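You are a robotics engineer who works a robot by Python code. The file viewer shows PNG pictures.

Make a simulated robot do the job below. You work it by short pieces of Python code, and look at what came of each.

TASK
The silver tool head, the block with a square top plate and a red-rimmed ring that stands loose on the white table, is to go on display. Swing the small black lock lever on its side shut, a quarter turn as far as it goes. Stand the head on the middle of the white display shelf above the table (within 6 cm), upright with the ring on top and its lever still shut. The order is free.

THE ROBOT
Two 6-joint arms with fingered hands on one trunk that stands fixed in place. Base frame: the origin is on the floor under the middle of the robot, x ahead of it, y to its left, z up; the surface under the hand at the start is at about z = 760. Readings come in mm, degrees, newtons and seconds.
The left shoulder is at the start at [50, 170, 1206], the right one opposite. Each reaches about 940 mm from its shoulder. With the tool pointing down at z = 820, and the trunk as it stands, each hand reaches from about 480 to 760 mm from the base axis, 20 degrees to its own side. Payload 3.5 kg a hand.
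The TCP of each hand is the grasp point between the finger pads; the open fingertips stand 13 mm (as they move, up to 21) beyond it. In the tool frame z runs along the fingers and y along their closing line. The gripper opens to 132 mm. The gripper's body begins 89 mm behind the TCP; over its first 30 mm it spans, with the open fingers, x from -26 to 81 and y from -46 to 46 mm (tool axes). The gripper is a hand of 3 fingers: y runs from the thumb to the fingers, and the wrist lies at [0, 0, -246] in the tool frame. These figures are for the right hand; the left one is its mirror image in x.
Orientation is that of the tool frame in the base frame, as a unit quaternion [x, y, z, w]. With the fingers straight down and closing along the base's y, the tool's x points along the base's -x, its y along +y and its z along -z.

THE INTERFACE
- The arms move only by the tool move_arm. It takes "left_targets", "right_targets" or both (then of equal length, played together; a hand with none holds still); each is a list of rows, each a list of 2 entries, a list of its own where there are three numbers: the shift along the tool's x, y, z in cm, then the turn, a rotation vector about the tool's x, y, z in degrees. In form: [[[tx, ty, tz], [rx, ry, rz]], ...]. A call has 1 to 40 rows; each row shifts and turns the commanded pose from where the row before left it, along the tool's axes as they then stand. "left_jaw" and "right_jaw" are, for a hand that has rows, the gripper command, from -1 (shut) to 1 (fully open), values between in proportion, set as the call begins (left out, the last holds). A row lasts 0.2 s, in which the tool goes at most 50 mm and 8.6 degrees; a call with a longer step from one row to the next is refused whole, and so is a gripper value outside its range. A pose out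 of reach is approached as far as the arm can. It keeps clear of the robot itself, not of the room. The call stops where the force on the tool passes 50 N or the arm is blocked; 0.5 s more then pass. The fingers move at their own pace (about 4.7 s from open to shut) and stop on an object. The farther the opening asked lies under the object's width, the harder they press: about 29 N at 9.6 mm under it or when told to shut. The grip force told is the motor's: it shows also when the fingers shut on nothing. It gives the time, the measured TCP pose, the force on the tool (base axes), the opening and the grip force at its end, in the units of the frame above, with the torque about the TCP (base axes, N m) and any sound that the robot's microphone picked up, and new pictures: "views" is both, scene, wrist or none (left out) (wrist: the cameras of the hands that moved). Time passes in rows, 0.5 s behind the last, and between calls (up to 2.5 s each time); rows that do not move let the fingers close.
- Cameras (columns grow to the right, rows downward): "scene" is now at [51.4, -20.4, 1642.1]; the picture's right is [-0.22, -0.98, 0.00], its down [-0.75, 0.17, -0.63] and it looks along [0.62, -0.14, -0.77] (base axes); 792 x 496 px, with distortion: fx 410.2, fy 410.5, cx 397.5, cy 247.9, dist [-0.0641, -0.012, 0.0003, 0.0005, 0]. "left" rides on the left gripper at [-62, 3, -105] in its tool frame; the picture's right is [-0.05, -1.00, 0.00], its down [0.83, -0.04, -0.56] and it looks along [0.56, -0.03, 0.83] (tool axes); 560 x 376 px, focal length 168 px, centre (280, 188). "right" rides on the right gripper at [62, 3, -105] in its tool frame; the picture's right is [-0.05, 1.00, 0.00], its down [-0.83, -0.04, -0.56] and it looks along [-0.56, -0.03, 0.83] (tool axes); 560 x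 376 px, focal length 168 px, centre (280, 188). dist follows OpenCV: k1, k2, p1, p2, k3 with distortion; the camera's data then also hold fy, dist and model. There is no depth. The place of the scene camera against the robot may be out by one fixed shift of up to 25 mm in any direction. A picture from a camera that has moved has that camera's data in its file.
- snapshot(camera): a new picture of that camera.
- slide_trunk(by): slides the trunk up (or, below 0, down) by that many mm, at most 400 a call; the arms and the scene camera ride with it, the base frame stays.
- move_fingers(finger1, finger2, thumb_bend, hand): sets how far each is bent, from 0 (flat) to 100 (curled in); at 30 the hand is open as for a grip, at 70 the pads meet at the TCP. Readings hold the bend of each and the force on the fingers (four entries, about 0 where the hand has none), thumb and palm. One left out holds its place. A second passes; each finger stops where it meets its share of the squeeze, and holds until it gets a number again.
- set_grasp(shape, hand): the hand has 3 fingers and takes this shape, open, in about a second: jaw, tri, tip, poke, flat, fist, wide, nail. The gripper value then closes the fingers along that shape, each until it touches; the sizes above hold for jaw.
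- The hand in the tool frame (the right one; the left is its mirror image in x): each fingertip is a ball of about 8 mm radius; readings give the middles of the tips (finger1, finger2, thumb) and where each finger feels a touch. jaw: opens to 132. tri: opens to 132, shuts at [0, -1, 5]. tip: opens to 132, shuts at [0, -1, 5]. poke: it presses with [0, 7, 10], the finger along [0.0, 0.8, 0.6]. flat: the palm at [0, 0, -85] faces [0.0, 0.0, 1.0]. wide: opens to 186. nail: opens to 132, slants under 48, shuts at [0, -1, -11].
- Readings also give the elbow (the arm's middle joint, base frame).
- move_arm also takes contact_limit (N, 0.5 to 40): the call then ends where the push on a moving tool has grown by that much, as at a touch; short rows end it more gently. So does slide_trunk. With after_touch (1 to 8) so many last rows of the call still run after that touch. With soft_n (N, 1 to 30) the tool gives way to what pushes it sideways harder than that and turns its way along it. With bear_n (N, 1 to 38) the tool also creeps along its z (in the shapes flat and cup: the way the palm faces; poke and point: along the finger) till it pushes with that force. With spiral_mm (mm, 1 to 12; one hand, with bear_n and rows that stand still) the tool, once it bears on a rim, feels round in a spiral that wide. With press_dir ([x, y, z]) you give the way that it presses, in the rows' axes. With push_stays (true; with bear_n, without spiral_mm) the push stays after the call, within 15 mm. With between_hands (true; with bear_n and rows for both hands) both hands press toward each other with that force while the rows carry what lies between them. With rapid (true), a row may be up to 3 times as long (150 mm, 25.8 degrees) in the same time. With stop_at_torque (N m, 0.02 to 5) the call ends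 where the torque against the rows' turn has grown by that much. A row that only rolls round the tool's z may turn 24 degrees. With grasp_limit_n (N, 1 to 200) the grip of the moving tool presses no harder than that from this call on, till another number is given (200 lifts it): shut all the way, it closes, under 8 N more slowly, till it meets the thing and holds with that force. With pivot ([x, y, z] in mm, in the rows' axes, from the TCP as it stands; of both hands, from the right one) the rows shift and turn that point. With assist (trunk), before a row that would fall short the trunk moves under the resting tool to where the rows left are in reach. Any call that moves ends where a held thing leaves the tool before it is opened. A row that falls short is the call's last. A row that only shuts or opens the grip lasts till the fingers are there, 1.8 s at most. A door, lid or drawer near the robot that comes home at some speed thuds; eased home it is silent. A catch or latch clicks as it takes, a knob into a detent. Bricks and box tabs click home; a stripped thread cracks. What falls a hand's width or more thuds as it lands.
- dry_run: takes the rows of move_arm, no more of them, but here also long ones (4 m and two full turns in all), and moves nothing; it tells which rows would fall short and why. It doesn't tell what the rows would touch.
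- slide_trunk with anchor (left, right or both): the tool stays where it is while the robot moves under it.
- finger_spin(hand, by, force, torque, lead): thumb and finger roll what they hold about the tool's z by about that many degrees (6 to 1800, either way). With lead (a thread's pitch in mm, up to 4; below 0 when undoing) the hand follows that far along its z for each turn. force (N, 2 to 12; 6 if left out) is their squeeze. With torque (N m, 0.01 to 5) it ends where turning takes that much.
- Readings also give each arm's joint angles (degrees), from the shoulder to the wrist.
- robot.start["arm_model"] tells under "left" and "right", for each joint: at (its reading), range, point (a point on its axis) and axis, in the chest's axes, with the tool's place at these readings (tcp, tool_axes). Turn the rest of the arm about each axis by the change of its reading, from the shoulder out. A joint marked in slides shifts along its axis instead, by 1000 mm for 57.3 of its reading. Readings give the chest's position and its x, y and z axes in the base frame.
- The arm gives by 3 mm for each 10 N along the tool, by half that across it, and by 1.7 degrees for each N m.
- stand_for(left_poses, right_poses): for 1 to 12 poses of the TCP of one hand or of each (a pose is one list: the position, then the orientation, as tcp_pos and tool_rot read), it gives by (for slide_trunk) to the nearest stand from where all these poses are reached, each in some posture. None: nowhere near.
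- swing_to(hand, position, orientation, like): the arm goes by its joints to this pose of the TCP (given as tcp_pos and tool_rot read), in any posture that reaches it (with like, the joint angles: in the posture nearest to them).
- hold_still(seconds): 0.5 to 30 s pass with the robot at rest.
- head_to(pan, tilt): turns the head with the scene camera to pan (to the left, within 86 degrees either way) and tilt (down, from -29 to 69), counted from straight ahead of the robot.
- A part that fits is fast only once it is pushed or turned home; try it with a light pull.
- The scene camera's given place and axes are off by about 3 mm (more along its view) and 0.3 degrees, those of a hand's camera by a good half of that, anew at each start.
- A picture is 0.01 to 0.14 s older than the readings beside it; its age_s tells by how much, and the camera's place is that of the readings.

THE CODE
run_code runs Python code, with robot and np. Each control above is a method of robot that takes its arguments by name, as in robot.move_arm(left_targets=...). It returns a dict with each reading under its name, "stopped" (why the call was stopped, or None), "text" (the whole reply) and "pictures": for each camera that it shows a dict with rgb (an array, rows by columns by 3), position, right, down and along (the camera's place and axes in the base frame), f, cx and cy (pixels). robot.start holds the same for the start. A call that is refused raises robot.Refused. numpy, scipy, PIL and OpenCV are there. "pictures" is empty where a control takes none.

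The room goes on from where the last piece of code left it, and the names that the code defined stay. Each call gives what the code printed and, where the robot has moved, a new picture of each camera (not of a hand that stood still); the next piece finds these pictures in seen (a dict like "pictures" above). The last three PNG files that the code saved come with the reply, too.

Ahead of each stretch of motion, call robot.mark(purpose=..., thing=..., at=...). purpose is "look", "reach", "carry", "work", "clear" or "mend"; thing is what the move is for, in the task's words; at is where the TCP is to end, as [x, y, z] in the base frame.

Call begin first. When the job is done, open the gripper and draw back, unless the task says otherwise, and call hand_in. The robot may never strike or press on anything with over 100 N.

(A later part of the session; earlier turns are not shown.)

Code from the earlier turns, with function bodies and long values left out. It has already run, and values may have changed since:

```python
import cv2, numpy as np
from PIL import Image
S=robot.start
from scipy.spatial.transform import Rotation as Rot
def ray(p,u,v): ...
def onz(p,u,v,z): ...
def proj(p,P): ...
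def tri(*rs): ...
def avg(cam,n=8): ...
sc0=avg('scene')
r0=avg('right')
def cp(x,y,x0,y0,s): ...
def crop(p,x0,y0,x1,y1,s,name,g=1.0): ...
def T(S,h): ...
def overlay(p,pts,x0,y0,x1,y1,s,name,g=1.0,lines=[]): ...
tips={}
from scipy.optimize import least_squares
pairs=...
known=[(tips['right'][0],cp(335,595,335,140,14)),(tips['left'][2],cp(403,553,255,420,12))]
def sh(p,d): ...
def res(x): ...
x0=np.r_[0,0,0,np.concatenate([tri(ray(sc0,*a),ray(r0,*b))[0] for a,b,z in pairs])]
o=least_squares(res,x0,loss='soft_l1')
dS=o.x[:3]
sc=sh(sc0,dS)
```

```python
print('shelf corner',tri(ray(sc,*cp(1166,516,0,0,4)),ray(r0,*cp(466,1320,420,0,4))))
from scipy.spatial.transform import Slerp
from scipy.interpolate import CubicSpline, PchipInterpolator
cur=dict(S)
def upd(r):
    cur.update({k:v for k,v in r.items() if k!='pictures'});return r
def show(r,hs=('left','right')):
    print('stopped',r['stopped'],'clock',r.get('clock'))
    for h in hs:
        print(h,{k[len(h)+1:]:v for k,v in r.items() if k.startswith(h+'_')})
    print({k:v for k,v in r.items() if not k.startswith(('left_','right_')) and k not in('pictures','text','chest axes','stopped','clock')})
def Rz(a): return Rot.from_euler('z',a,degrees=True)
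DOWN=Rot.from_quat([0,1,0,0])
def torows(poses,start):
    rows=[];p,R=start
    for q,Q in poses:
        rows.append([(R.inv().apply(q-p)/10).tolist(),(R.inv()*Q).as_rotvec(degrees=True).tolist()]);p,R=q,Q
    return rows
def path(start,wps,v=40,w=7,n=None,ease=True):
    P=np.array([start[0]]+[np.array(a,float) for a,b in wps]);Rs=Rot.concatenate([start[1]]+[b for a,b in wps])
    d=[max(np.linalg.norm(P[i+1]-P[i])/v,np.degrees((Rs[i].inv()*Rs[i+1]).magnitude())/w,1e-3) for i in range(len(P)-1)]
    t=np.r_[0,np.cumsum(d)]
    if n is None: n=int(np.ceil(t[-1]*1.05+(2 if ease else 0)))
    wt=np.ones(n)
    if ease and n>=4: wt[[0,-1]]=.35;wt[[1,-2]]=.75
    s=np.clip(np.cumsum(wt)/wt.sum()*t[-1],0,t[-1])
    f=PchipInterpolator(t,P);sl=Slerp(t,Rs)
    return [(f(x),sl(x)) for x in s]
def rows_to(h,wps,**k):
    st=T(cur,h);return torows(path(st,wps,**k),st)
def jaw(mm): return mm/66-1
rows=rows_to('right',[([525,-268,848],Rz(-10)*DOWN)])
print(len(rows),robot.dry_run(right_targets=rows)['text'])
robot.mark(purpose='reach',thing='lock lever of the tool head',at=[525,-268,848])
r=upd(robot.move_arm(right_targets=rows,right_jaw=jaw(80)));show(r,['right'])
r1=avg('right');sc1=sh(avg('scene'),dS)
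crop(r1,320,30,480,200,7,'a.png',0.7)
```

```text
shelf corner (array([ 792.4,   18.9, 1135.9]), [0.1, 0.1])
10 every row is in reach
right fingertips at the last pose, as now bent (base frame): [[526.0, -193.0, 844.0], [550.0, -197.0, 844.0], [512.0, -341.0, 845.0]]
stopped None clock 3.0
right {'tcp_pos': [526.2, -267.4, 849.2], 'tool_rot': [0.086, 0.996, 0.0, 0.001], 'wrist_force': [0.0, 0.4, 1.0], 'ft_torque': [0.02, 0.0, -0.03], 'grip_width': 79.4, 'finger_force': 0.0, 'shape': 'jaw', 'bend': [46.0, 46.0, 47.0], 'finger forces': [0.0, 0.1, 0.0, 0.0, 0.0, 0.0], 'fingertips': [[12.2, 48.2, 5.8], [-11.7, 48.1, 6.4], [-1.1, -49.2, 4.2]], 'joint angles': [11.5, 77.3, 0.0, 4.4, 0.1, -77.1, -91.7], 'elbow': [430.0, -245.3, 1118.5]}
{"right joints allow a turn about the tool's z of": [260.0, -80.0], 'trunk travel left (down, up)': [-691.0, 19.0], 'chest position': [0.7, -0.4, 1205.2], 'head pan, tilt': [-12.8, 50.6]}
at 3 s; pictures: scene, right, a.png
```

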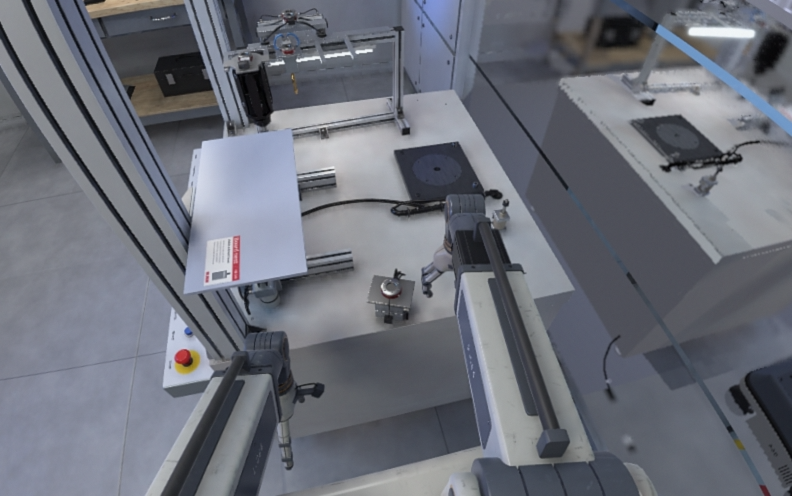

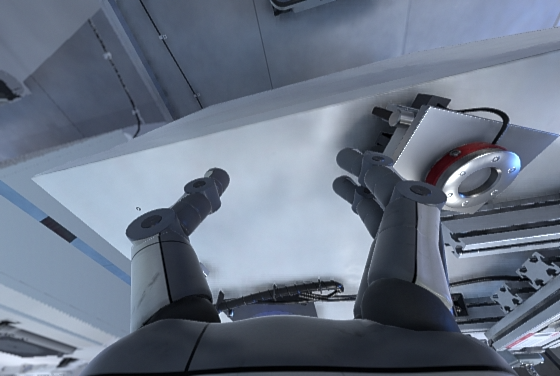

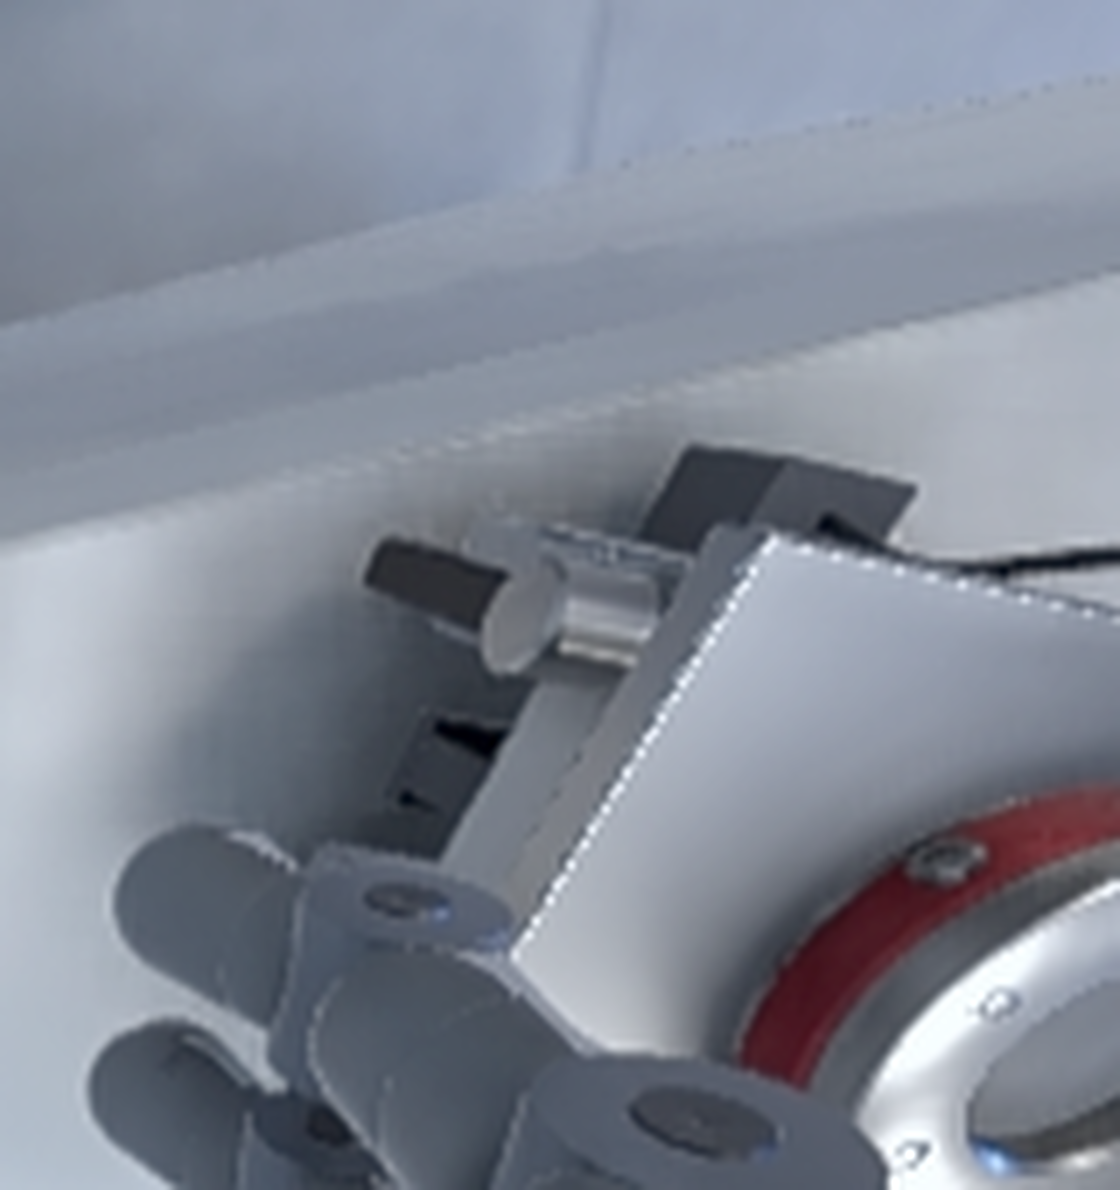

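```python
def virt(p,target,span,name=None,N=1000,g=0.7,pts=[],lines=[]):
    o=np.array(p['position']);al=np.array(target,float)-o;D=np.linalg.norm(al);al/=D
    ri=np.cross(al,[0,0,1]);ri/=np.linalg.norm(ri);dn=np.cross(al,ri);f=N*D/span
    u,v=np.meshgrid(np.arange(N),np.arange(N))
    P=o+100*(al+((u.ravel()-N/2)/f)[:,None]*ri+((v.ravel()-N/2)/f)[:,None]*dn)
    uv=proj(p,P).astype(np.float32)
    im=cv2.remap((255*(p['rgb']/255.)**g).astype(np.uint8),uv[:,0].reshape(N,N),uv[:,1].reshape(N,N),cv2.INTER_LANCZOS4)
    q=dict(position=o,right=ri,down=dn,along=al,f=f,cx=N/2,cy=N/2,rgb=im)
    for P in pts: cv2.circle(im,tuple(int(x) for x in proj(q,P)[0]),3,(0,255,0),-1)
    for a,b in lines: cv2.line(im,tuple(int(x) for x in proj(q,a)[0]),tuple(int(x) for x in proj(q,b)[0]),(255,255,0),1)
    if name: Image.fromarray(im).save(name)
    return q
v1=virt(r1,[525,-160,800],110,'a.png')
vs=virt(sc1,[525,-160,800],110,'b.png')
v1b=virt(r1,[556,-135,820],190,'c.png')
```

```text
at 3 s; pictures: a.png, b.png, c.png
```

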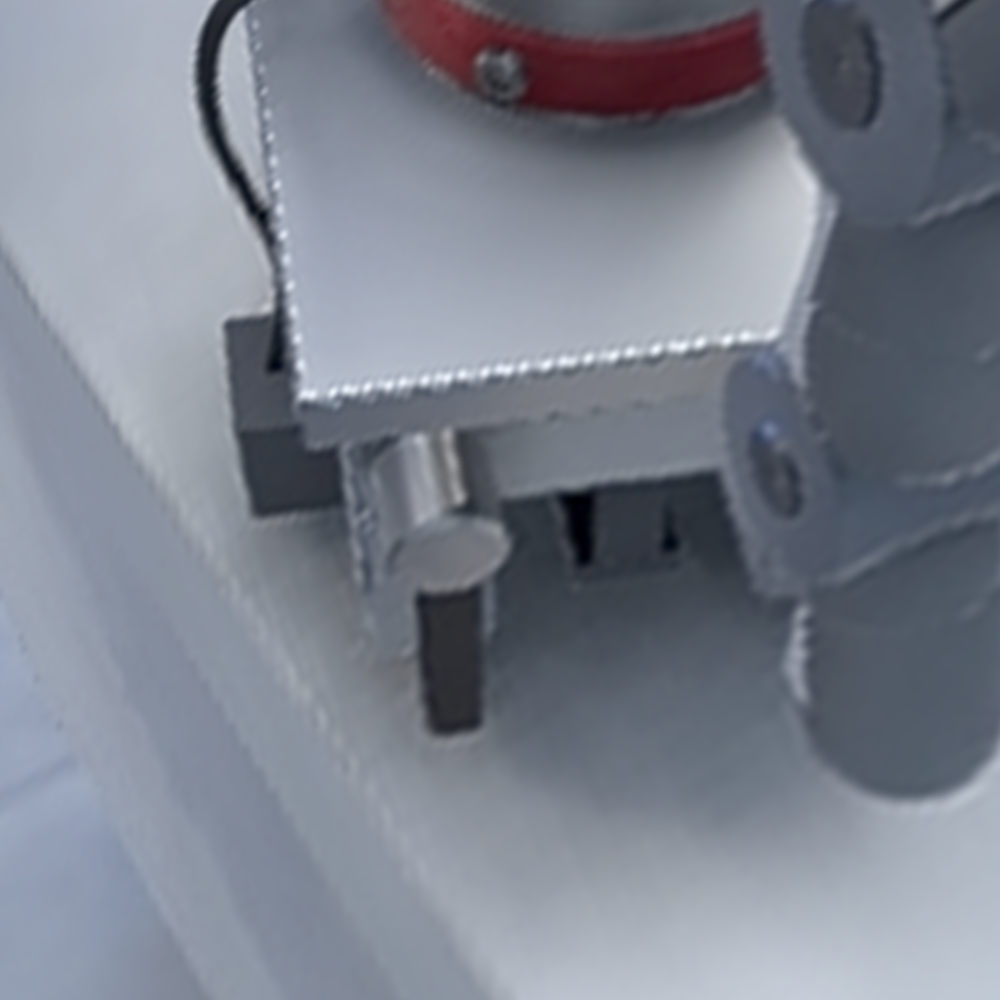

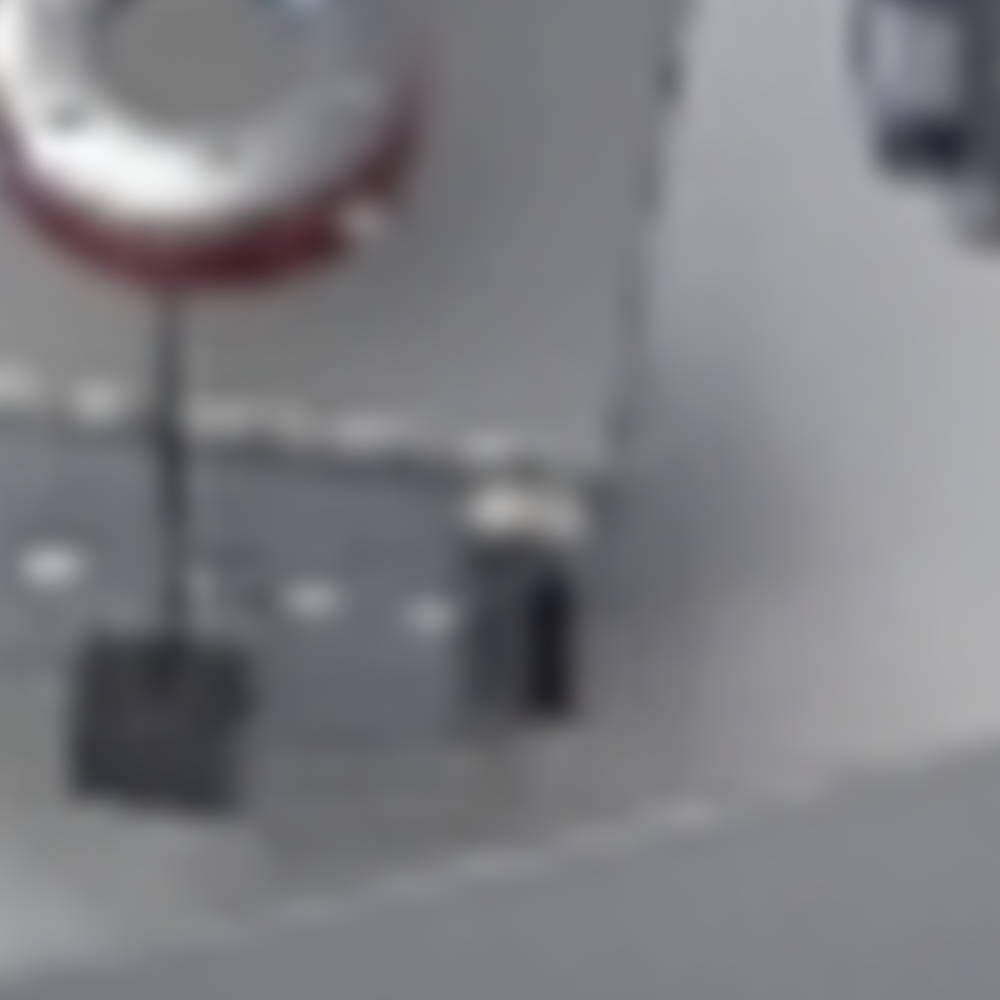

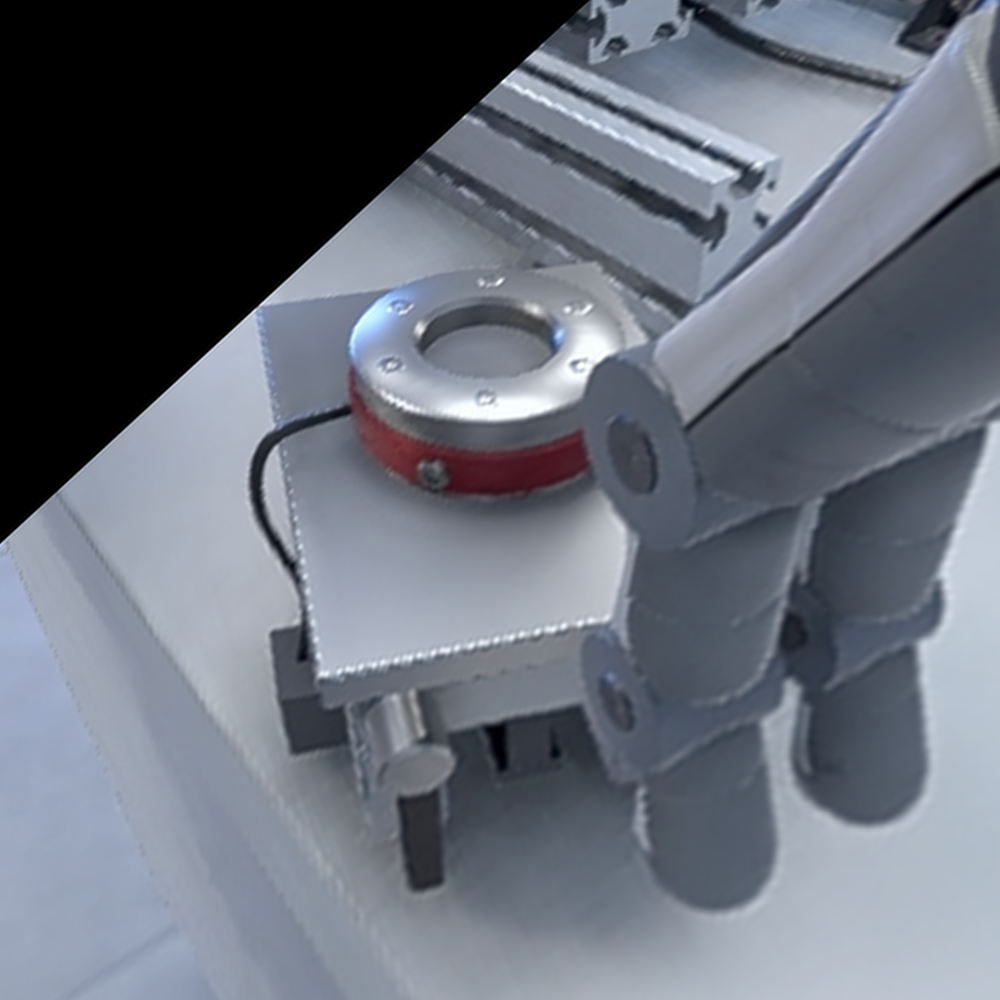

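```python
NL=tri(ray(v1b,258,307),ray(r0,*cp(872,45,245,0,9)),ray(sc,*cp(90,552,360,262,14)))
FL=tri(ray(v1b,594,263),ray(r0,*cp(660,580,245,0,9)),ray(sc,*cp(195,183,360,262,14)))
NR=tri(ray(v1,302,400),ray(vs,612,466))
RG=tri(ray(v1b,486,333),ray(r0,*cp(503,158,245,0,9)),ray(sc,*cp(412,315,350,255,10)))
print(NL,FL,NR,RG,sep='\n')
C=np.array([556.5,-135.2,0]);YAW=-22.8
def H(P): return Rz(-YAW).apply(np.array(P)-C)
def W(h): return Rz(YAW).apply(np.array(h,float))+C
for nm,a,b in [('lever tip outer-near',(428,737),(572,724)),('hub end centre',(452,553),(585,545)),('box top near right',(237,432),(245,705)),('box bot near right',(253,517),(238,818)),('box top near left',(224,322),(72,690)),('body near right bottom',(375,665),(455,748))]:
    P,e=tri(ray(v1,*a),ray(vs,*b));print(nm,P,H(P),e)
for P in (NL,FL,NR,RG): print(H(P[0]))
def onb(p,u,v,b):
    o,d=ray(p,u,v);o=H(o);d=Rz(-YAW).apply(d);return o+d*(b-o[1])/d[1]
for nm,a,bs in [('lever',(428,737),[-45]),('lever',(484,730),[-45]),('lever',(417,597),[-45]),('lever',(480,590),[-45]),('hubL',(393,560),[-46]),('hubR',(511,545),[-46]),('hubT',(450,517),[-46]),('hubB',(455,590),[-46]),('plate bot',(307,447),[-49]),('body edge',(500,497),[-32,-36,-40]),('body edge',(720,472),[-32,-36,-40]),('foot',(575,585),[-20,-10,0]),('foot',(683,568),[-20,-10,0]),('wall bot',(375,665),[-32,-28]),('wall bot',(492,640),[-32,-28]),('wall top',(343,447),[-32,-28])]:
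    print(nm,[onb(v1,*a,b) for b in bs])
virt(r1,[525,-160,790],60,'a.png',g=0.5)
```

```text
(array([541.1, -74.7, 838.3]), [1.1, 1.1, 0.1])
(array([ 608. , -103.7,  838.7]), [1.5, 1.0, 0.8])
(array([ 501.5, -166.4,  840.8]), [0.8, 0.8])
(array([ 555. , -134.7,  857.5]), [1.3, 1.1, 0.3])
lever tip outer-near [ 511.7 -165.5  768.7] [-29.6 -45.3 768.7] [0.9, 0.9]
hub end centre [ 514.5 -166.6  805.5] [-26.6 -45.2 805.5] [0.5, 0.5]
box top near right [ 509.3 -128.1  791.5] [-46.2 -11.8 791.5] [2.1, 2.1]
box bot near right [ 508.9 -126.1  769.8] [-47.4 -10.  769.8] [0.9, 0.9]
box top near left [ 516.7 -110.3  789.9] [-46.3   7.5 789.9] [2.2, 2.2]
body near right bottom [ 512.2 -152.3  767.3] [-34.2 -32.9 767.3] [1.5, 1.5]
[-37.7  49.8 838.3]
[ 35.2  49.  838.7]
[-38.6 -50.  840.8]
[ -1.6  -0.1 857.5]
lever [array([-30.1, -45. , 766.6])]
lever [array([-23.2, -45. , 766.2])]
lever [array([-30.2, -45. , 798.5])]
lever [array([-23.4, -45. , 798. ])]
hubL [array([-32.4, -46. , 807.7])]
hubR [array([-20.2, -46. , 807.3])]
hubT [array([-26.4, -46. , 813.8])]
hubB [array([-26.2, -46. , 800.3])]
plate bot [array([-39.3, -49. , 832.1])]
body edge [array([-18.9, -32. , 796.2]), array([-19.6, -36. , 801.9]), array([-20.3, -40. , 807.5])]
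body edge [array([  6.8, -32. , 794.9]), array([  5.2, -36. , 800.6]), array([  3.5, -40. , 806.4])]
foot [array([ -6.4, -20. , 756.1]), array([ -3.8, -10. , 740.1]), array([ -1.2,   0. , 724.1])]
foot [array([  8.7, -20. , 756.4]), array([ 12.6, -10. , 740.4]), array([ 16.4,   0. , 724.4])]
wall bot [array([-35.1, -32. , 763.4]), array([-34.9, -28. , 756.6])]
wall bot [array([-19.9, -32. , 765.2]), array([-19.3, -28. , 758.5])]
wall top [array([-35.7, -32. , 809.4]), array([-35.6, -28. , 804.2])]
at 3 s; pictures: a.png
```

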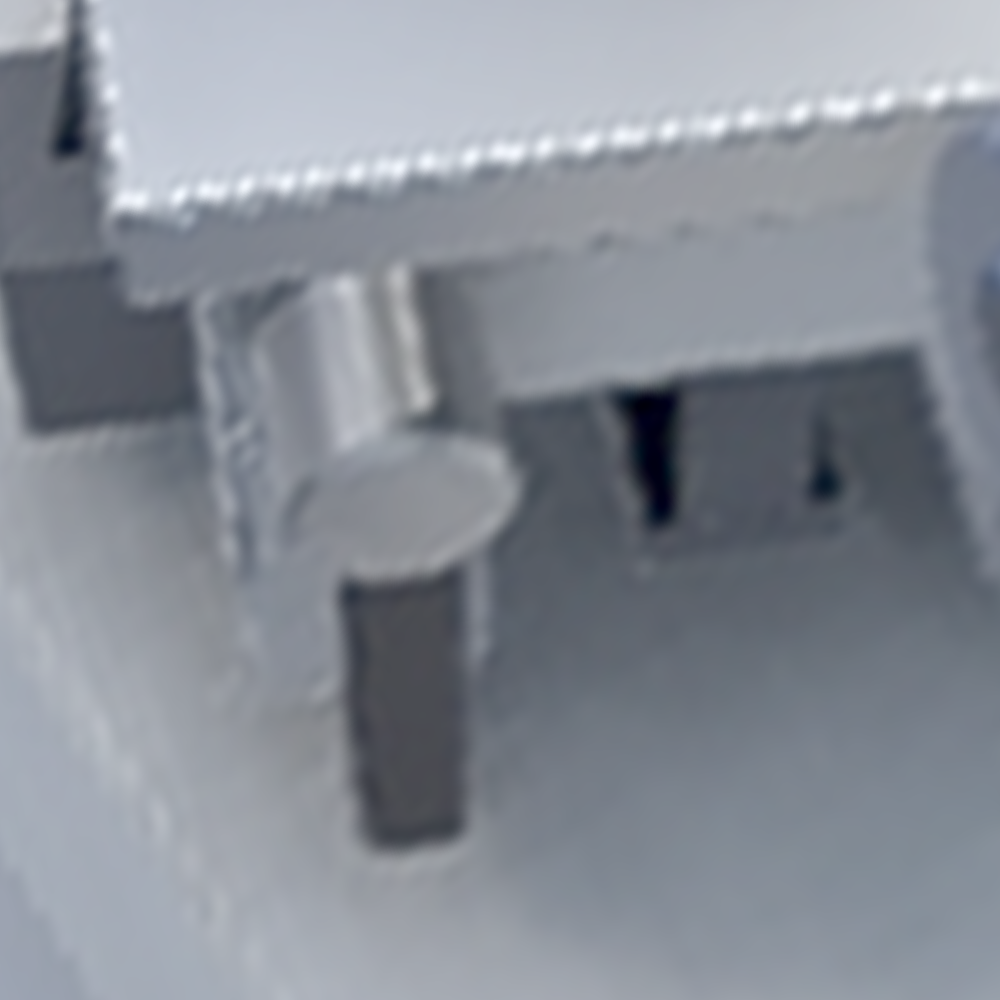

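```python
def toolpt(p,uv,pose,x):
    o,d=ray(p,*uv);t,R=pose;o=R.inv().apply(o-t);d=R.inv().apply(d);return o+d*(x-o[0])/d[0]
P0=T(S,'right');P1=T(cur,'right')
for nm,uv,x in [('f mid',(1265,570),23),('f dist',(1203,477),22),('f tip',(1150,470),12),('t mid',(480,655),12),('t dist',(508,555),10.5),('t tip',(555,540),0)]:
    print(nm,toolpt(r0,cp(*uv,0,0,3),P0,x))
for nm,uv,x in [('f mid',cp(703,1120,320,30,7),23),('f dist',cp(405,900,320,30,7),22),('f tip',cp(195,905,320,30,7),12),('t mid',(150,222),12),('t dist',(199,184),10.5),('t tip',(217,180),0)]:
    print(nm,toolpt(r1,uv,P1,x))
tp=P1[0]+P1[1].apply(cur['right_fingertips'])
overlay(r1,tp,100,120,460,340,4,'a.png',g=0.7)
overlay(sc1,tp,360,240,470,330,9,'b.png',g=0.7)
```

```text
f mid [ 23.   53.2 -53.4]
f dist [ 22.   62.9 -24.8]
f tip [12.  69.8  0.9]
t mid [ 12.  -50.  -51.2]
t dist [ 10.5 -63.5 -21.4]
t tip [  0.  -69.6   2.3]
f mid [ 23.   56.7 -51. ]
f dist [ 22.   56.  -18.8]
f tip [12.  48.8  3.5]
t mid [ 12.  -55.  -52.1]
t dist [ 10.5 -47.1 -19.4]
t tip [  0.  -45.8   2.5]
at 3 s; pictures: a.png, b.png
```

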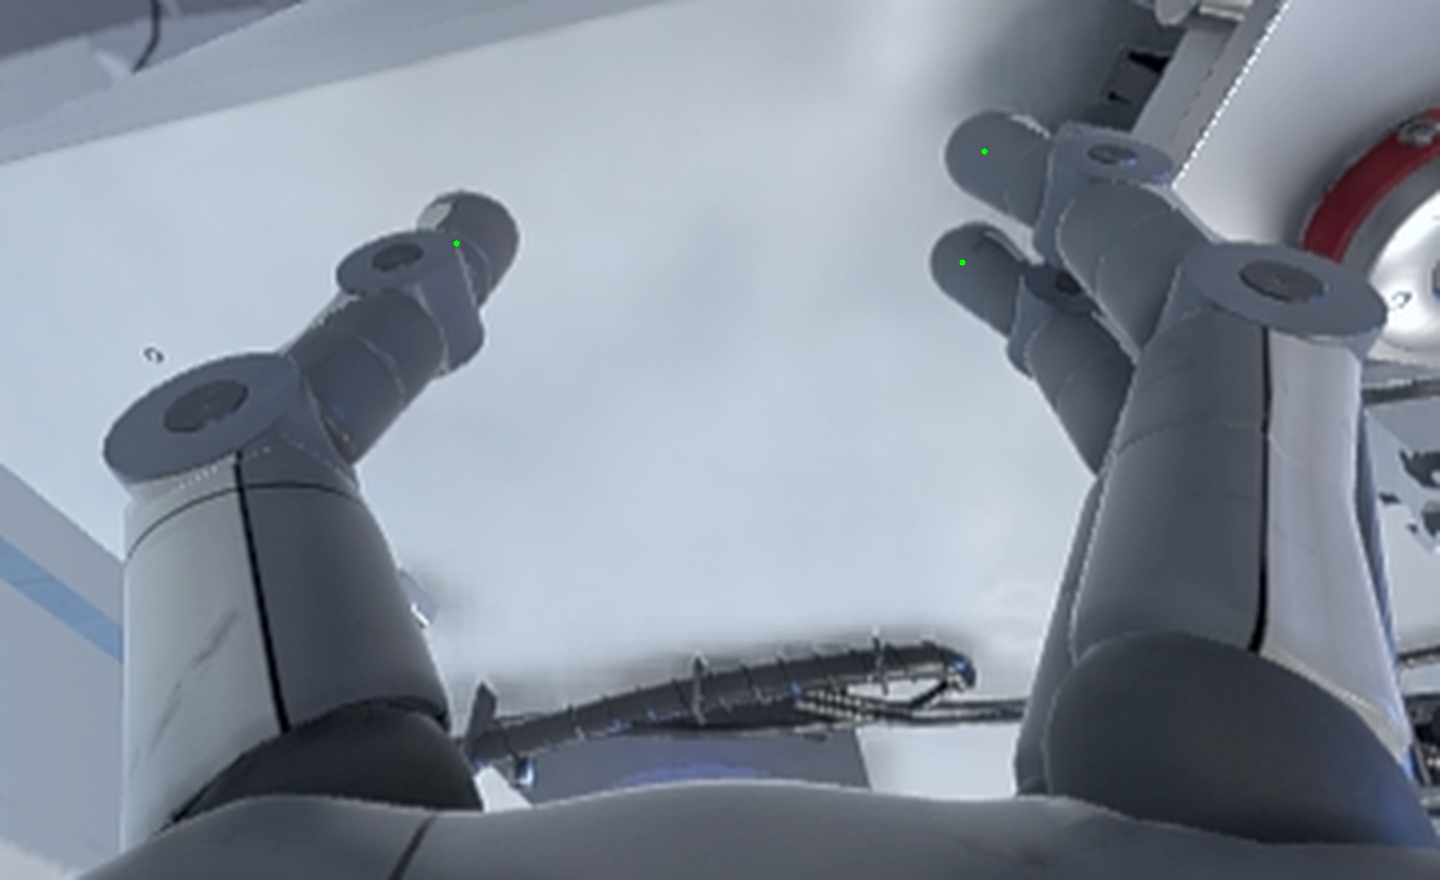

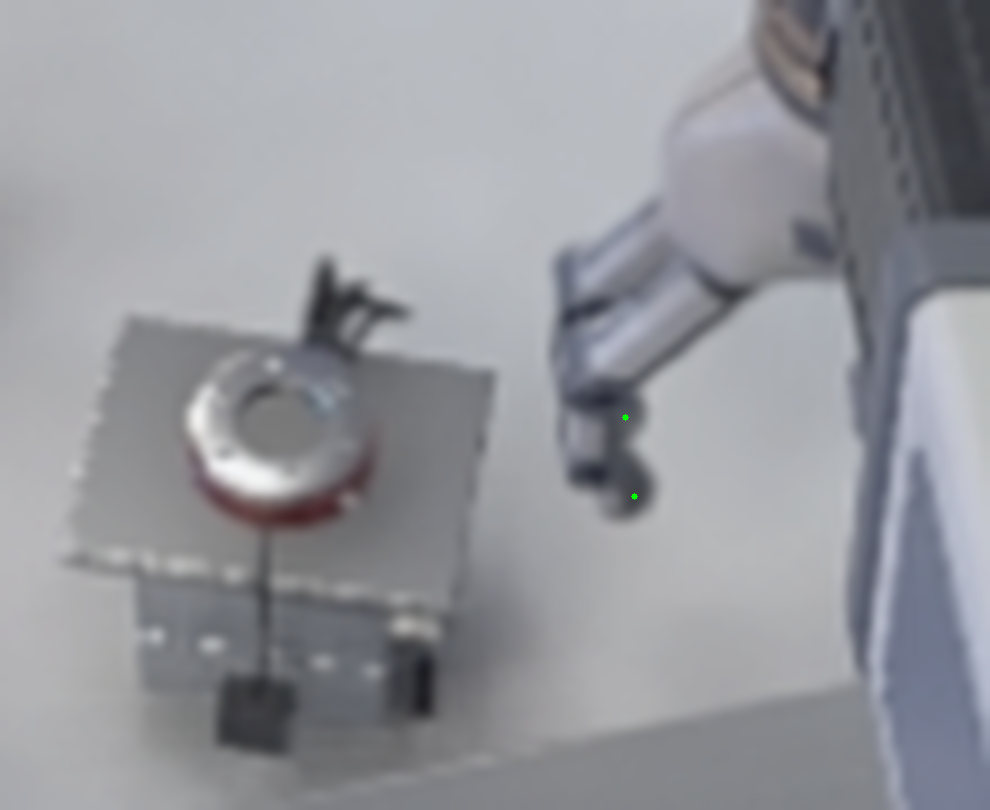

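```python
def handpts(op):
    k=(op-80)/52;h=op/2+8.5
    th=np.array([[0,-30,-89],[0,-56+4*k,-52],[0,-49-16*k,-20],[0,-h-.5,4]])
    fs=[np.array([[x,30,-89],[x,57-3*k,-52],[x,56+8*k,-20],[x,h-.5,5.5]]) for x in(12,-12)]
    pts=[];rad=[]
    for c in [th]+fs:
        for i,(ra,rb) in enumerate([(12,11),(11,10),(10,8)]):
            for s in np.linspace(0,1,8): pts.append(c[i]*(1-s)+c[i+1]*s);rad.append(ra*(1-s)+rb*s)
    return np.array(pts),np.array(rad)
boxes={'plate':([-39,-50,832],[36,50,840]),'ring':([-27,-26,839],[25,26,858]),'body':([-35,-32,796],[35,32,832]),'wall':([-35,-32,760],[-20,32,796]),'box':([-48,-12,768],[-35,10,792]),'cab':([-50,-4,790],[-25,4,850]),'cab2':([25,-25,780],[75,8,856]),'lever':([-30,-46,766],[-23,-40,813]),'table':([-500,-500,0],[500,500,760])}
def clear(pose,op,skip=()):
    p,rad=handpts(op);P=H(pose[0]+pose[1].apply(p));out={}
    for k,(lo,hi) in boxes.items():
        if k in skip: continue
        out[k]=(np.linalg.norm(np.maximum(0,np.maximum(lo-P,P-hi)),axis=1)-rad).min()
    return sorted([(round(float(v),1),k) for k,v in out.items()])[:2]
def Rt(t,yaw=YAW): return Rz(yaw)*Rot.from_euler('x',t,degrees=True)*DOWN
OP=126;TH=np.array([0,-72,4.])
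def bythumb(h,R,th=None): return (W(h)-R.apply(TH if th is None else th),R)
RL=Rt(60)
goal=bythumb([-47,-46,777],RL)
print(H(cur['right_tcp_pos']),H(goal[0]),goal[0])
wps=[(W([-25,-85,858]),Rt(38,-19)),goal]
ps=path(T(cur,'right'),wps)
for i,p in enumerate(ps):
    op=min(OP,80+28*(.2*(i+1)+.3));print(i,H(p[0]),op,clear(p,op),clear(p,min(OP,80+28*.2*i)))
rows=torows(ps,T(cur,'right'));print(robot.dry_run(right_targets=rows)['text'])
```

```text
[  23.3 -133.6  849.2] [-47.  -13.5 841.4] [ 508.  -129.4  841.4]
0 [  20.4 -133.4  850.5] 94.0 [(19.9, 'plate'), (39.4, 'body')] [(26.2, 'plate'), (43.0, 'ring')]
1 [  14.  -131.8  853. ] 99.6 [(18.6, 'plate'), (38.2, 'body')] [(24.2, 'plate'), (43.5, 'ring')]
2 [   5.7 -127.4  855.3] 105.2 [(19.9, 'plate'), (32.2, 'ring')] [(23.2, 'plate'), (38.7, 'ring')]
3 [  -2.3 -120.6  856.7] 110.80000000000001 [(24.4, 'plate'), (26.3, 'ring')] [(24.5, 'plate'), (31.8, 'ring')]
4 [  -9.8 -111.9  857.6] 116.4 [(23.0, 'ring'), (31.3, 'plate')] [(26.2, 'ring'), (29.1, 'plate')]
5 [ -16.8 -101.5  857.9] 122.0 [(24.0, 'ring'), (39.4, 'plate')] [(23.8, 'ring'), (35.9, 'plate')]
6 [-22.9 -89.8 858. ] 126 [(29.1, 'ring'), (44.0, 'cab')] [(26.2, 'ring'), (43.3, 'plate')]
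7 [-28.4 -76.5 857.3] 126 [(34.4, 'ring'), (38.5, 'table')] [(32.2, 'ring'), (40.8, 'table')]
8 [-34.4 -59.1 853.9] 126 [(30.1, 'table'), (36.6, 'ring')] [(30.5, 'table'), (36.2, 'ring')]
9 [-40.6 -38.5 848.5] 126 [(20.2, 'table'), (25.6, 'lever')] [(20.2, 'table'), (25.6, 'lever')]
10 [-45.1 -21.6 843.7] 126 [(10.1, 'lever'), (12.5, 'table')] [(10.1, 'lever'), (12.5, 'table')]
11 [-47.  -13.5 841.4] 126 [(8.9, 'lever'), (9.0, 'table')] [(8.9, 'lever'), (9.0, 'table')]
every row is in reach
right fingertips at the last pose, as now bent (base frame): [[507.0, -98.0, 880.0], [529.0, -107.0, 880.0], [499.0, -149.0, 797.0]]
at 3 s; pictures: scene
```

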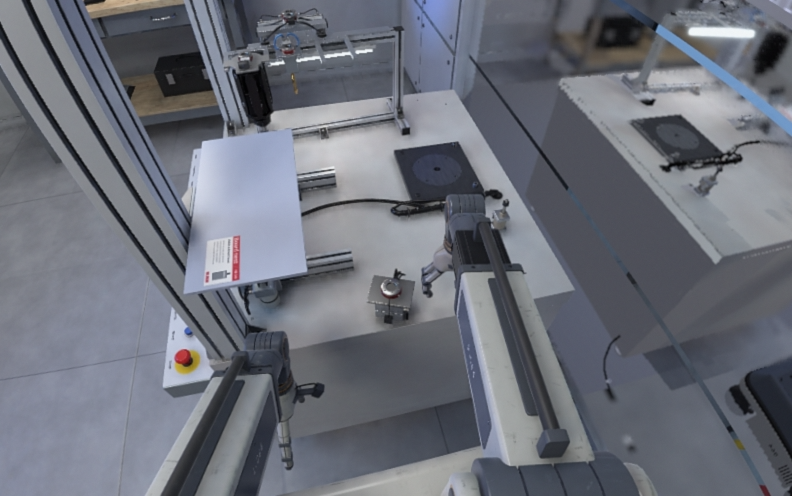

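```python
goal=bythumb([-47,-46,778],RL)
wps=[(W([-28,-85,858]),Rt(38,-19)),goal]
robot.mark(purpose='reach',thing='lock lever of the tool head',at=goal[0].tolist())
r=upd(robot.move_arm(right_targets=rows_to('right',wps,n=14),right_jaw=jaw(OP)));show(r,['right'])
def thumb():
    t,R=T(cur,'right');return t+R.apply(cur['right_fingertips'][2])
print(H(thumb()))
r2=avg('right');sc2=sh(avg('scene'),dS)
def boxlines(lo,hi):
    import itertools
    c=list(itertools.product(*zip(lo,hi)));return [(W(a),W(b)) for a in c for b in c if a<b and sum(x!=y for x,y in zip(a,b))==1]
v2=virt(r2,W([-20,-42,800]),120,'a.png',pts=[thumb()],lines=boxlines([-30,-45,766],[-23,-40,807])+boxlines([-38.5,-50,832],[35.5,50,839]))
vs2=virt(sc2,W([-20,-42,800]),160,'b.png',pts=[thumb()])
```

```text
stopped None clock 6.2
right {'tcp_pos': [507.1, -128.3, 842.6], 'tool_rot': [0.175, 0.849, 0.489, 0.099], 'wrist_force': [-0.1, 0.0, -0.2], 'ft_torque': [0.01, -0.02, -0.02], 'grip_width': 125.2, 'finger_force': 0.1, 'shape': 'jaw', 'bend': [32.0, 32.0, 32.0], 'finger forces': [0.1, 0.0, 0.0, 0.0, 0.0, 0.0], 'fingertips': [[11.8, 71.4, 5.6], [-11.5, 70.8, 5.2], [-0.4, -72.5, 4.1]], 'joint angles': [22.4, 59.4, 0.0, 2.8, 63.6, -74.6, -116.7], 'elbow': [341.5, -290.7, 1017.8]}
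{"right joints allow a turn about the tool's z of": [290.0, -50.0], 'trunk travel left (down, up)': [-691.0, 19.0], 'chest position': [0.6, -0.5, 1205.2], 'head pan, tilt': [-12.8, 50.6]}
[-48.2 -45.7 777.9]
at 6 s; pictures: scene, right, a.png, b.png
```

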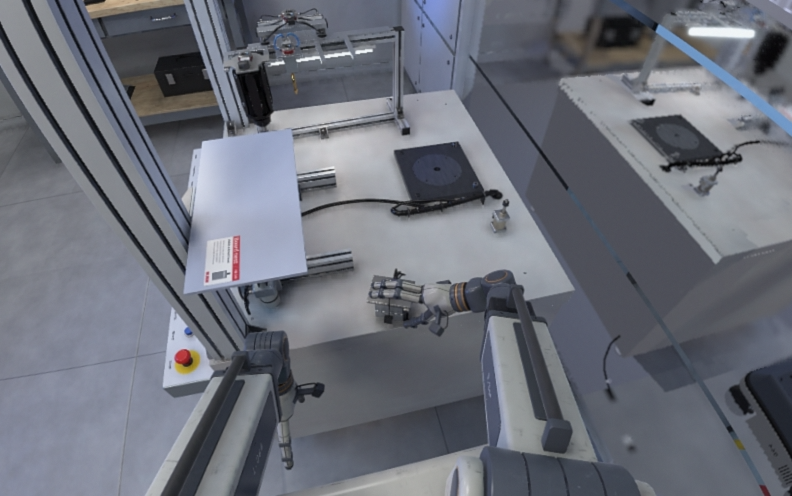

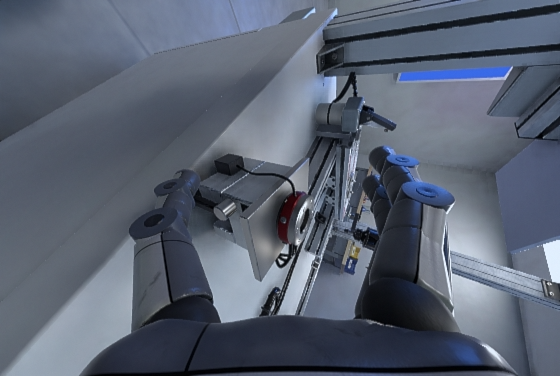

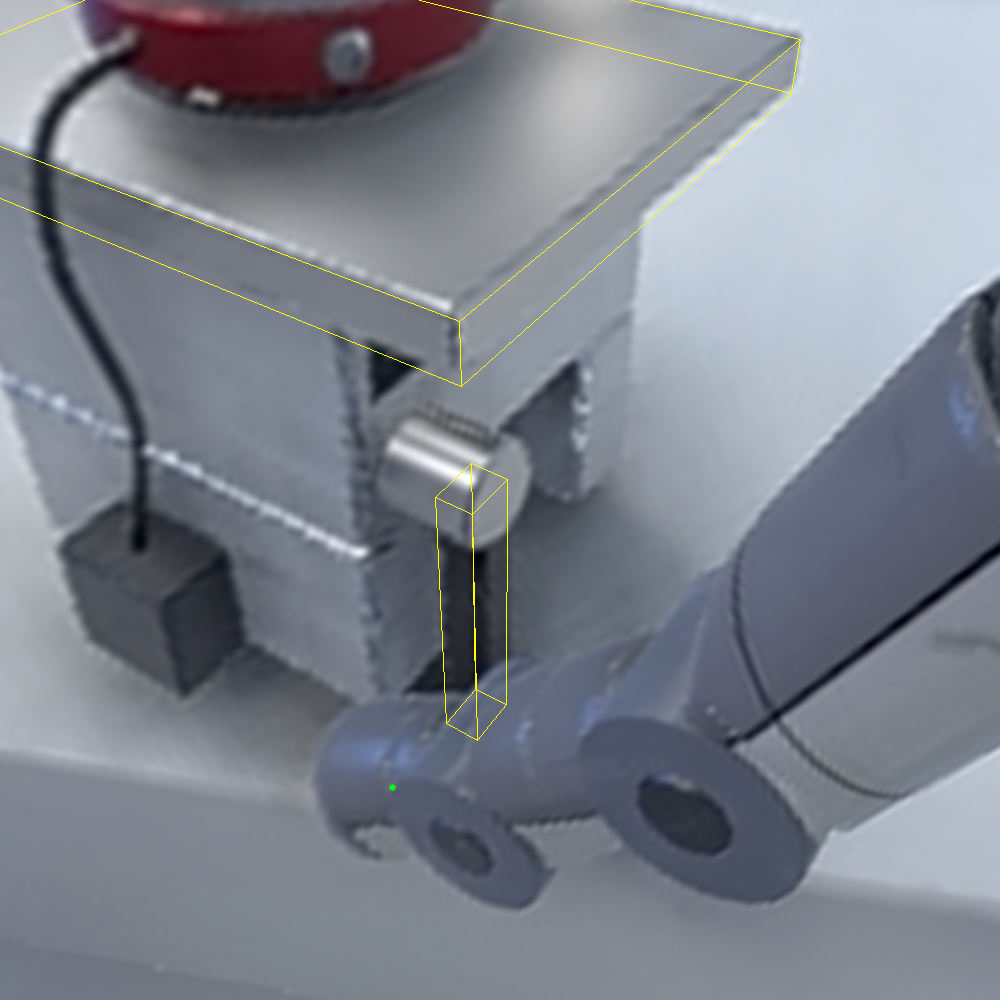

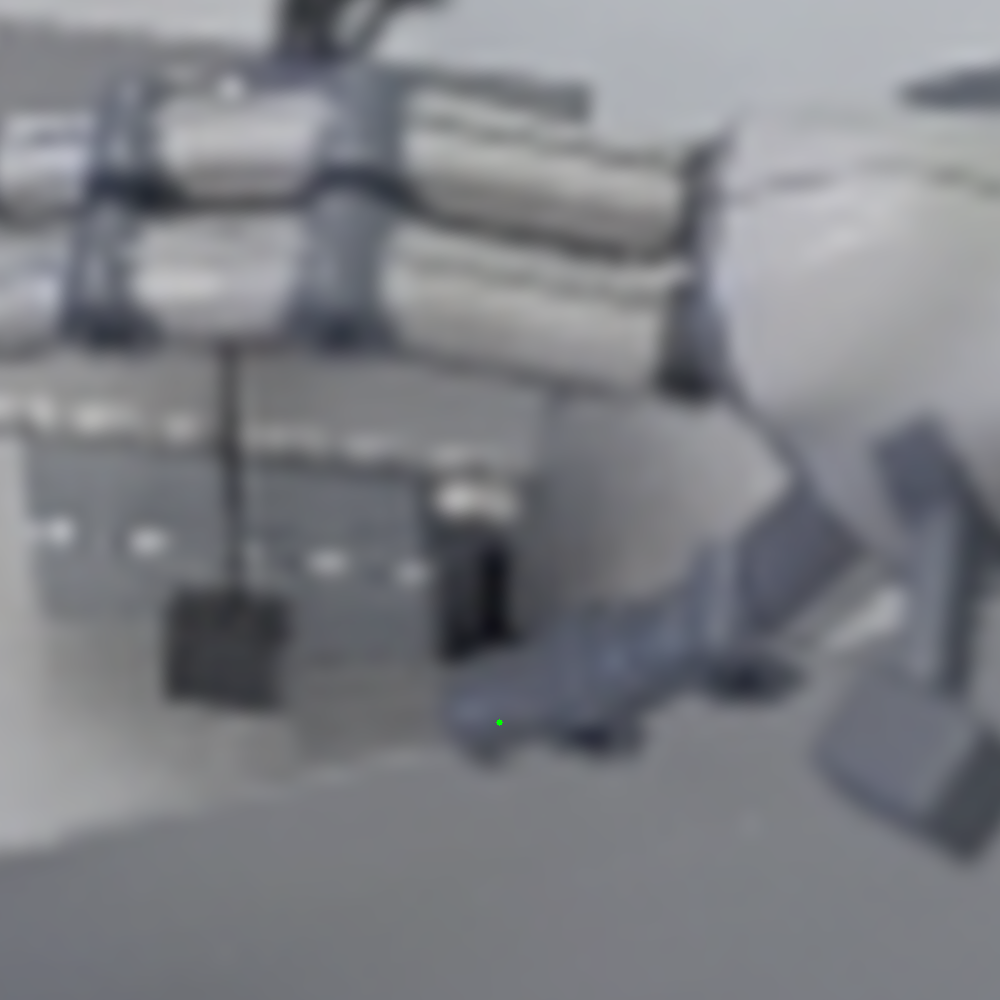

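```python
for nm,a,b in [('hub end',(452,553),(497,488)),('plate nr',(302,400),(452,305)),('box top nr',(237,432),(165,603)),('box bot nr',(253,517),(185,697)),('box top nl',(224,322),(60,548)),('wall bot',(375,665),(378,700)),('seam',(362,585),(365,552))]:
    P,e=tri(ray(v1,*a),ray(v2,*b));print(nm,H(P),e)
for nm,a in [('far wall bot',(585,500)),('far wall bot far',(628,455)),('far wall top',(583,355)),('far edge top',(641,220))]:
    print(nm,onb(v2,*a,-32))
print('FR',H(tri(ray(v2,803,38),ray(r0,*cp(140,335,245,0,9)))[0]))
v2b=virt(r2,W([-10,-10,805]),160,'a.png',g=0.6)
```

```text
hub end [-26.4 -46.1 808.3] [0.4, 0.4]
plate nr [-39.2 -50.1 840.7] [0.4, 0.4]
box top nr [-47.8 -11.2 788.5] [0.1, 0.1]
box bot nr [-48.  -10.4 769.6] [0.3, 0.3]
box top nl [-47.9   7.5 787.9] [0.2, 0.2]
wall bot [-35.1 -34.1 770.2] [1.7, 1.7]
seam [-35.9 -37.4 798. ] [4.0, 4.0]
far wall bot [ 20.4 -32.  764.2]
far wall bot far [ 35.  -32.  763.6]
far wall top [ 17.  -32.  795.2]
far edge top [ 32.1 -32.  810. ]
FR [ 36.2 -50.  838.9]
at 6 s; pictures: a.png
```

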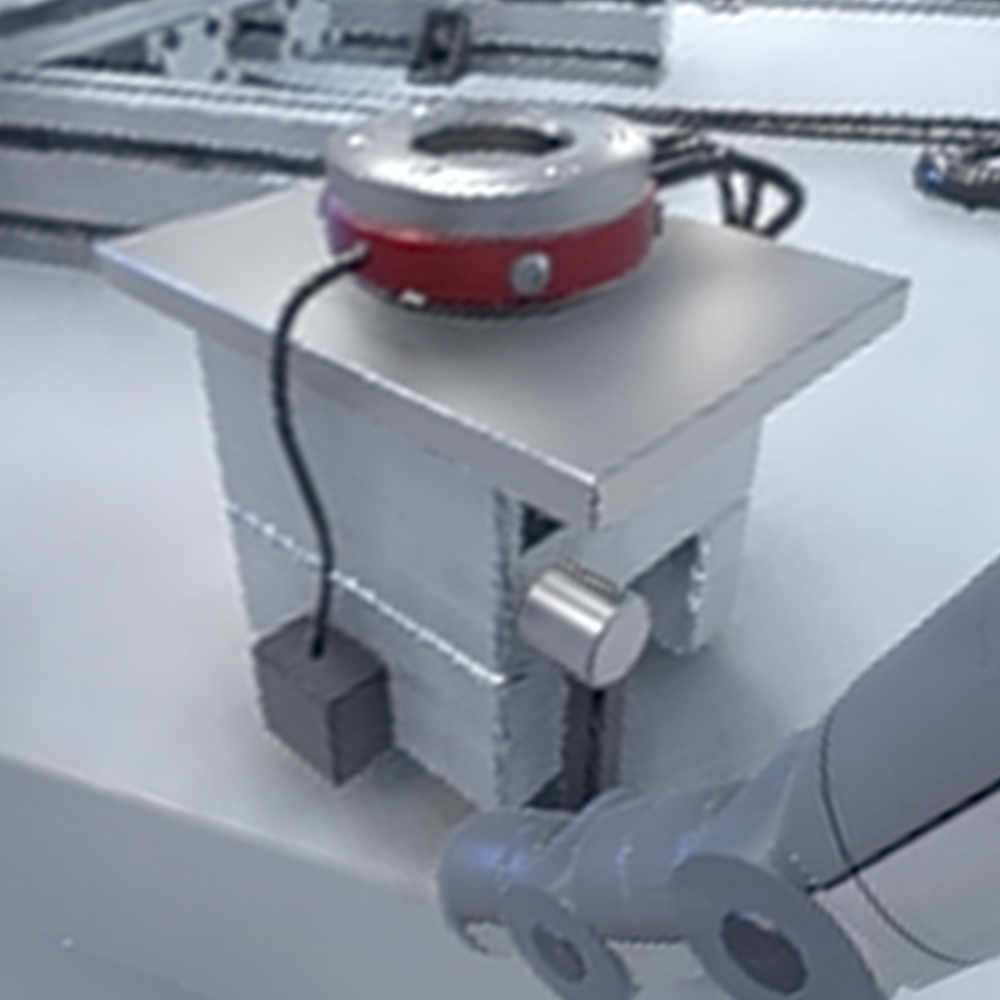

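```python
HUB=np.array([-26.4,-44.5,808.])
def arc(phi,r=30,b=None):
    s,c=np.sin(np.radians(phi)),np.cos(np.radians(phi))
    h=HUB+np.array([r*s-11.5*c,0,-r*c-11.5*s])
    if b is not None: h[1]=b
    return h
TH=np.array([0,-72.3,4.1])
Rn=T(cur,'right')[1]
hs=[[-44.5,-44.8,778],[-41,-44.5,778]]+[arc(p) for p in (0,5,10,15,20)]
ps=[bythumb(h,Rn) for h in hs]
robot.mark(purpose='work',thing='lock lever of the tool head',at=ps[-1][0].tolist())
r=upd(robot.move_arm(right_targets=torows(ps,T(cur,'right')),contact_limit=4));show(r,['right']);print(r['text'][:300]);print(H(thumb()))
def leverlines(phi):
    s,c=np.sin(np.radians(phi)),np.cos(np.radians(phi))
    f=lambda r,w:W([HUB[0]+r*s+w*c,-45,HUB[2]-r*c+w*s])
    return [(f(0,-3.5),f(40,-3.5)),(f(40,-3.5),f(40,3.5)),(f(40,3.5),f(0,3.5))]
PL=boxlines([-39,-50,832.5],[36,50,840.5])
r3=avg('right')
v3=virt(r3,W([-10,-30,805]),140,'a.png',g=0.6,pts=[thumb()],lines=PL+leverlines(20))
```

```text
stopped None clock 8.1
right {'tcp_pos': [525.7, -136.4, 840.8], 'tool_rot': [0.178, 0.85, 0.486, 0.098], 'wrist_force': [-3.5, 0.0, 0.5], 'ft_torque': [0.01, 0.13, -0.07], 'grip_width': 125.2, 'finger_force': 0.2, 'shape': 'jaw', 'bend': [32.0, 32.0, 32.0], 'finger forces': [0.1, 0.0, 0.0, 0.0, 2.8, 0.1], 'fingertips': [[11.8, 71.4, 5.6], [-11.5, 70.8, 5.2], [-0.5, -73.0, 4.1]], 'touch': [None, None, [-7.7, -72.5, 5.2]], 'joint angles': [22.4, 60.6, 0.0, 3.9, 63.1, -75.1, -115.2], 'elbow': [361.1, -299.5, 1018.1]}
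{"right joints allow a turn about the tool's z of": [280.0, -50.0], 'trunk travel left (down, up)': [-691.0, 19.0], 'chest position': [-0.3, -0.3, 1205.9], 'head pan, tilt': [-12.8, 50.6]}
clock: 8.1
left_tcp_pos: [332.3, 128.8, 731.2]
left_tool_rot: [0.746, 0.651, -0.093, -0.102]
left_wrist_force: [-0.1, 0.4, 0.2]
left_ft_torque: [-0.01, -0.02, 0.01]
left_grip_width: 132.0
left_finger_force: 0.1
left_shape: jaw
left_bend: [30.0, 30.0, 30.0]
left_finger forces: [0.0, 0.0, 0.0, 0.0, 0.
[-28.2 -46.6 775.9]
at 8 s; pictures: scene, right, a.png
```

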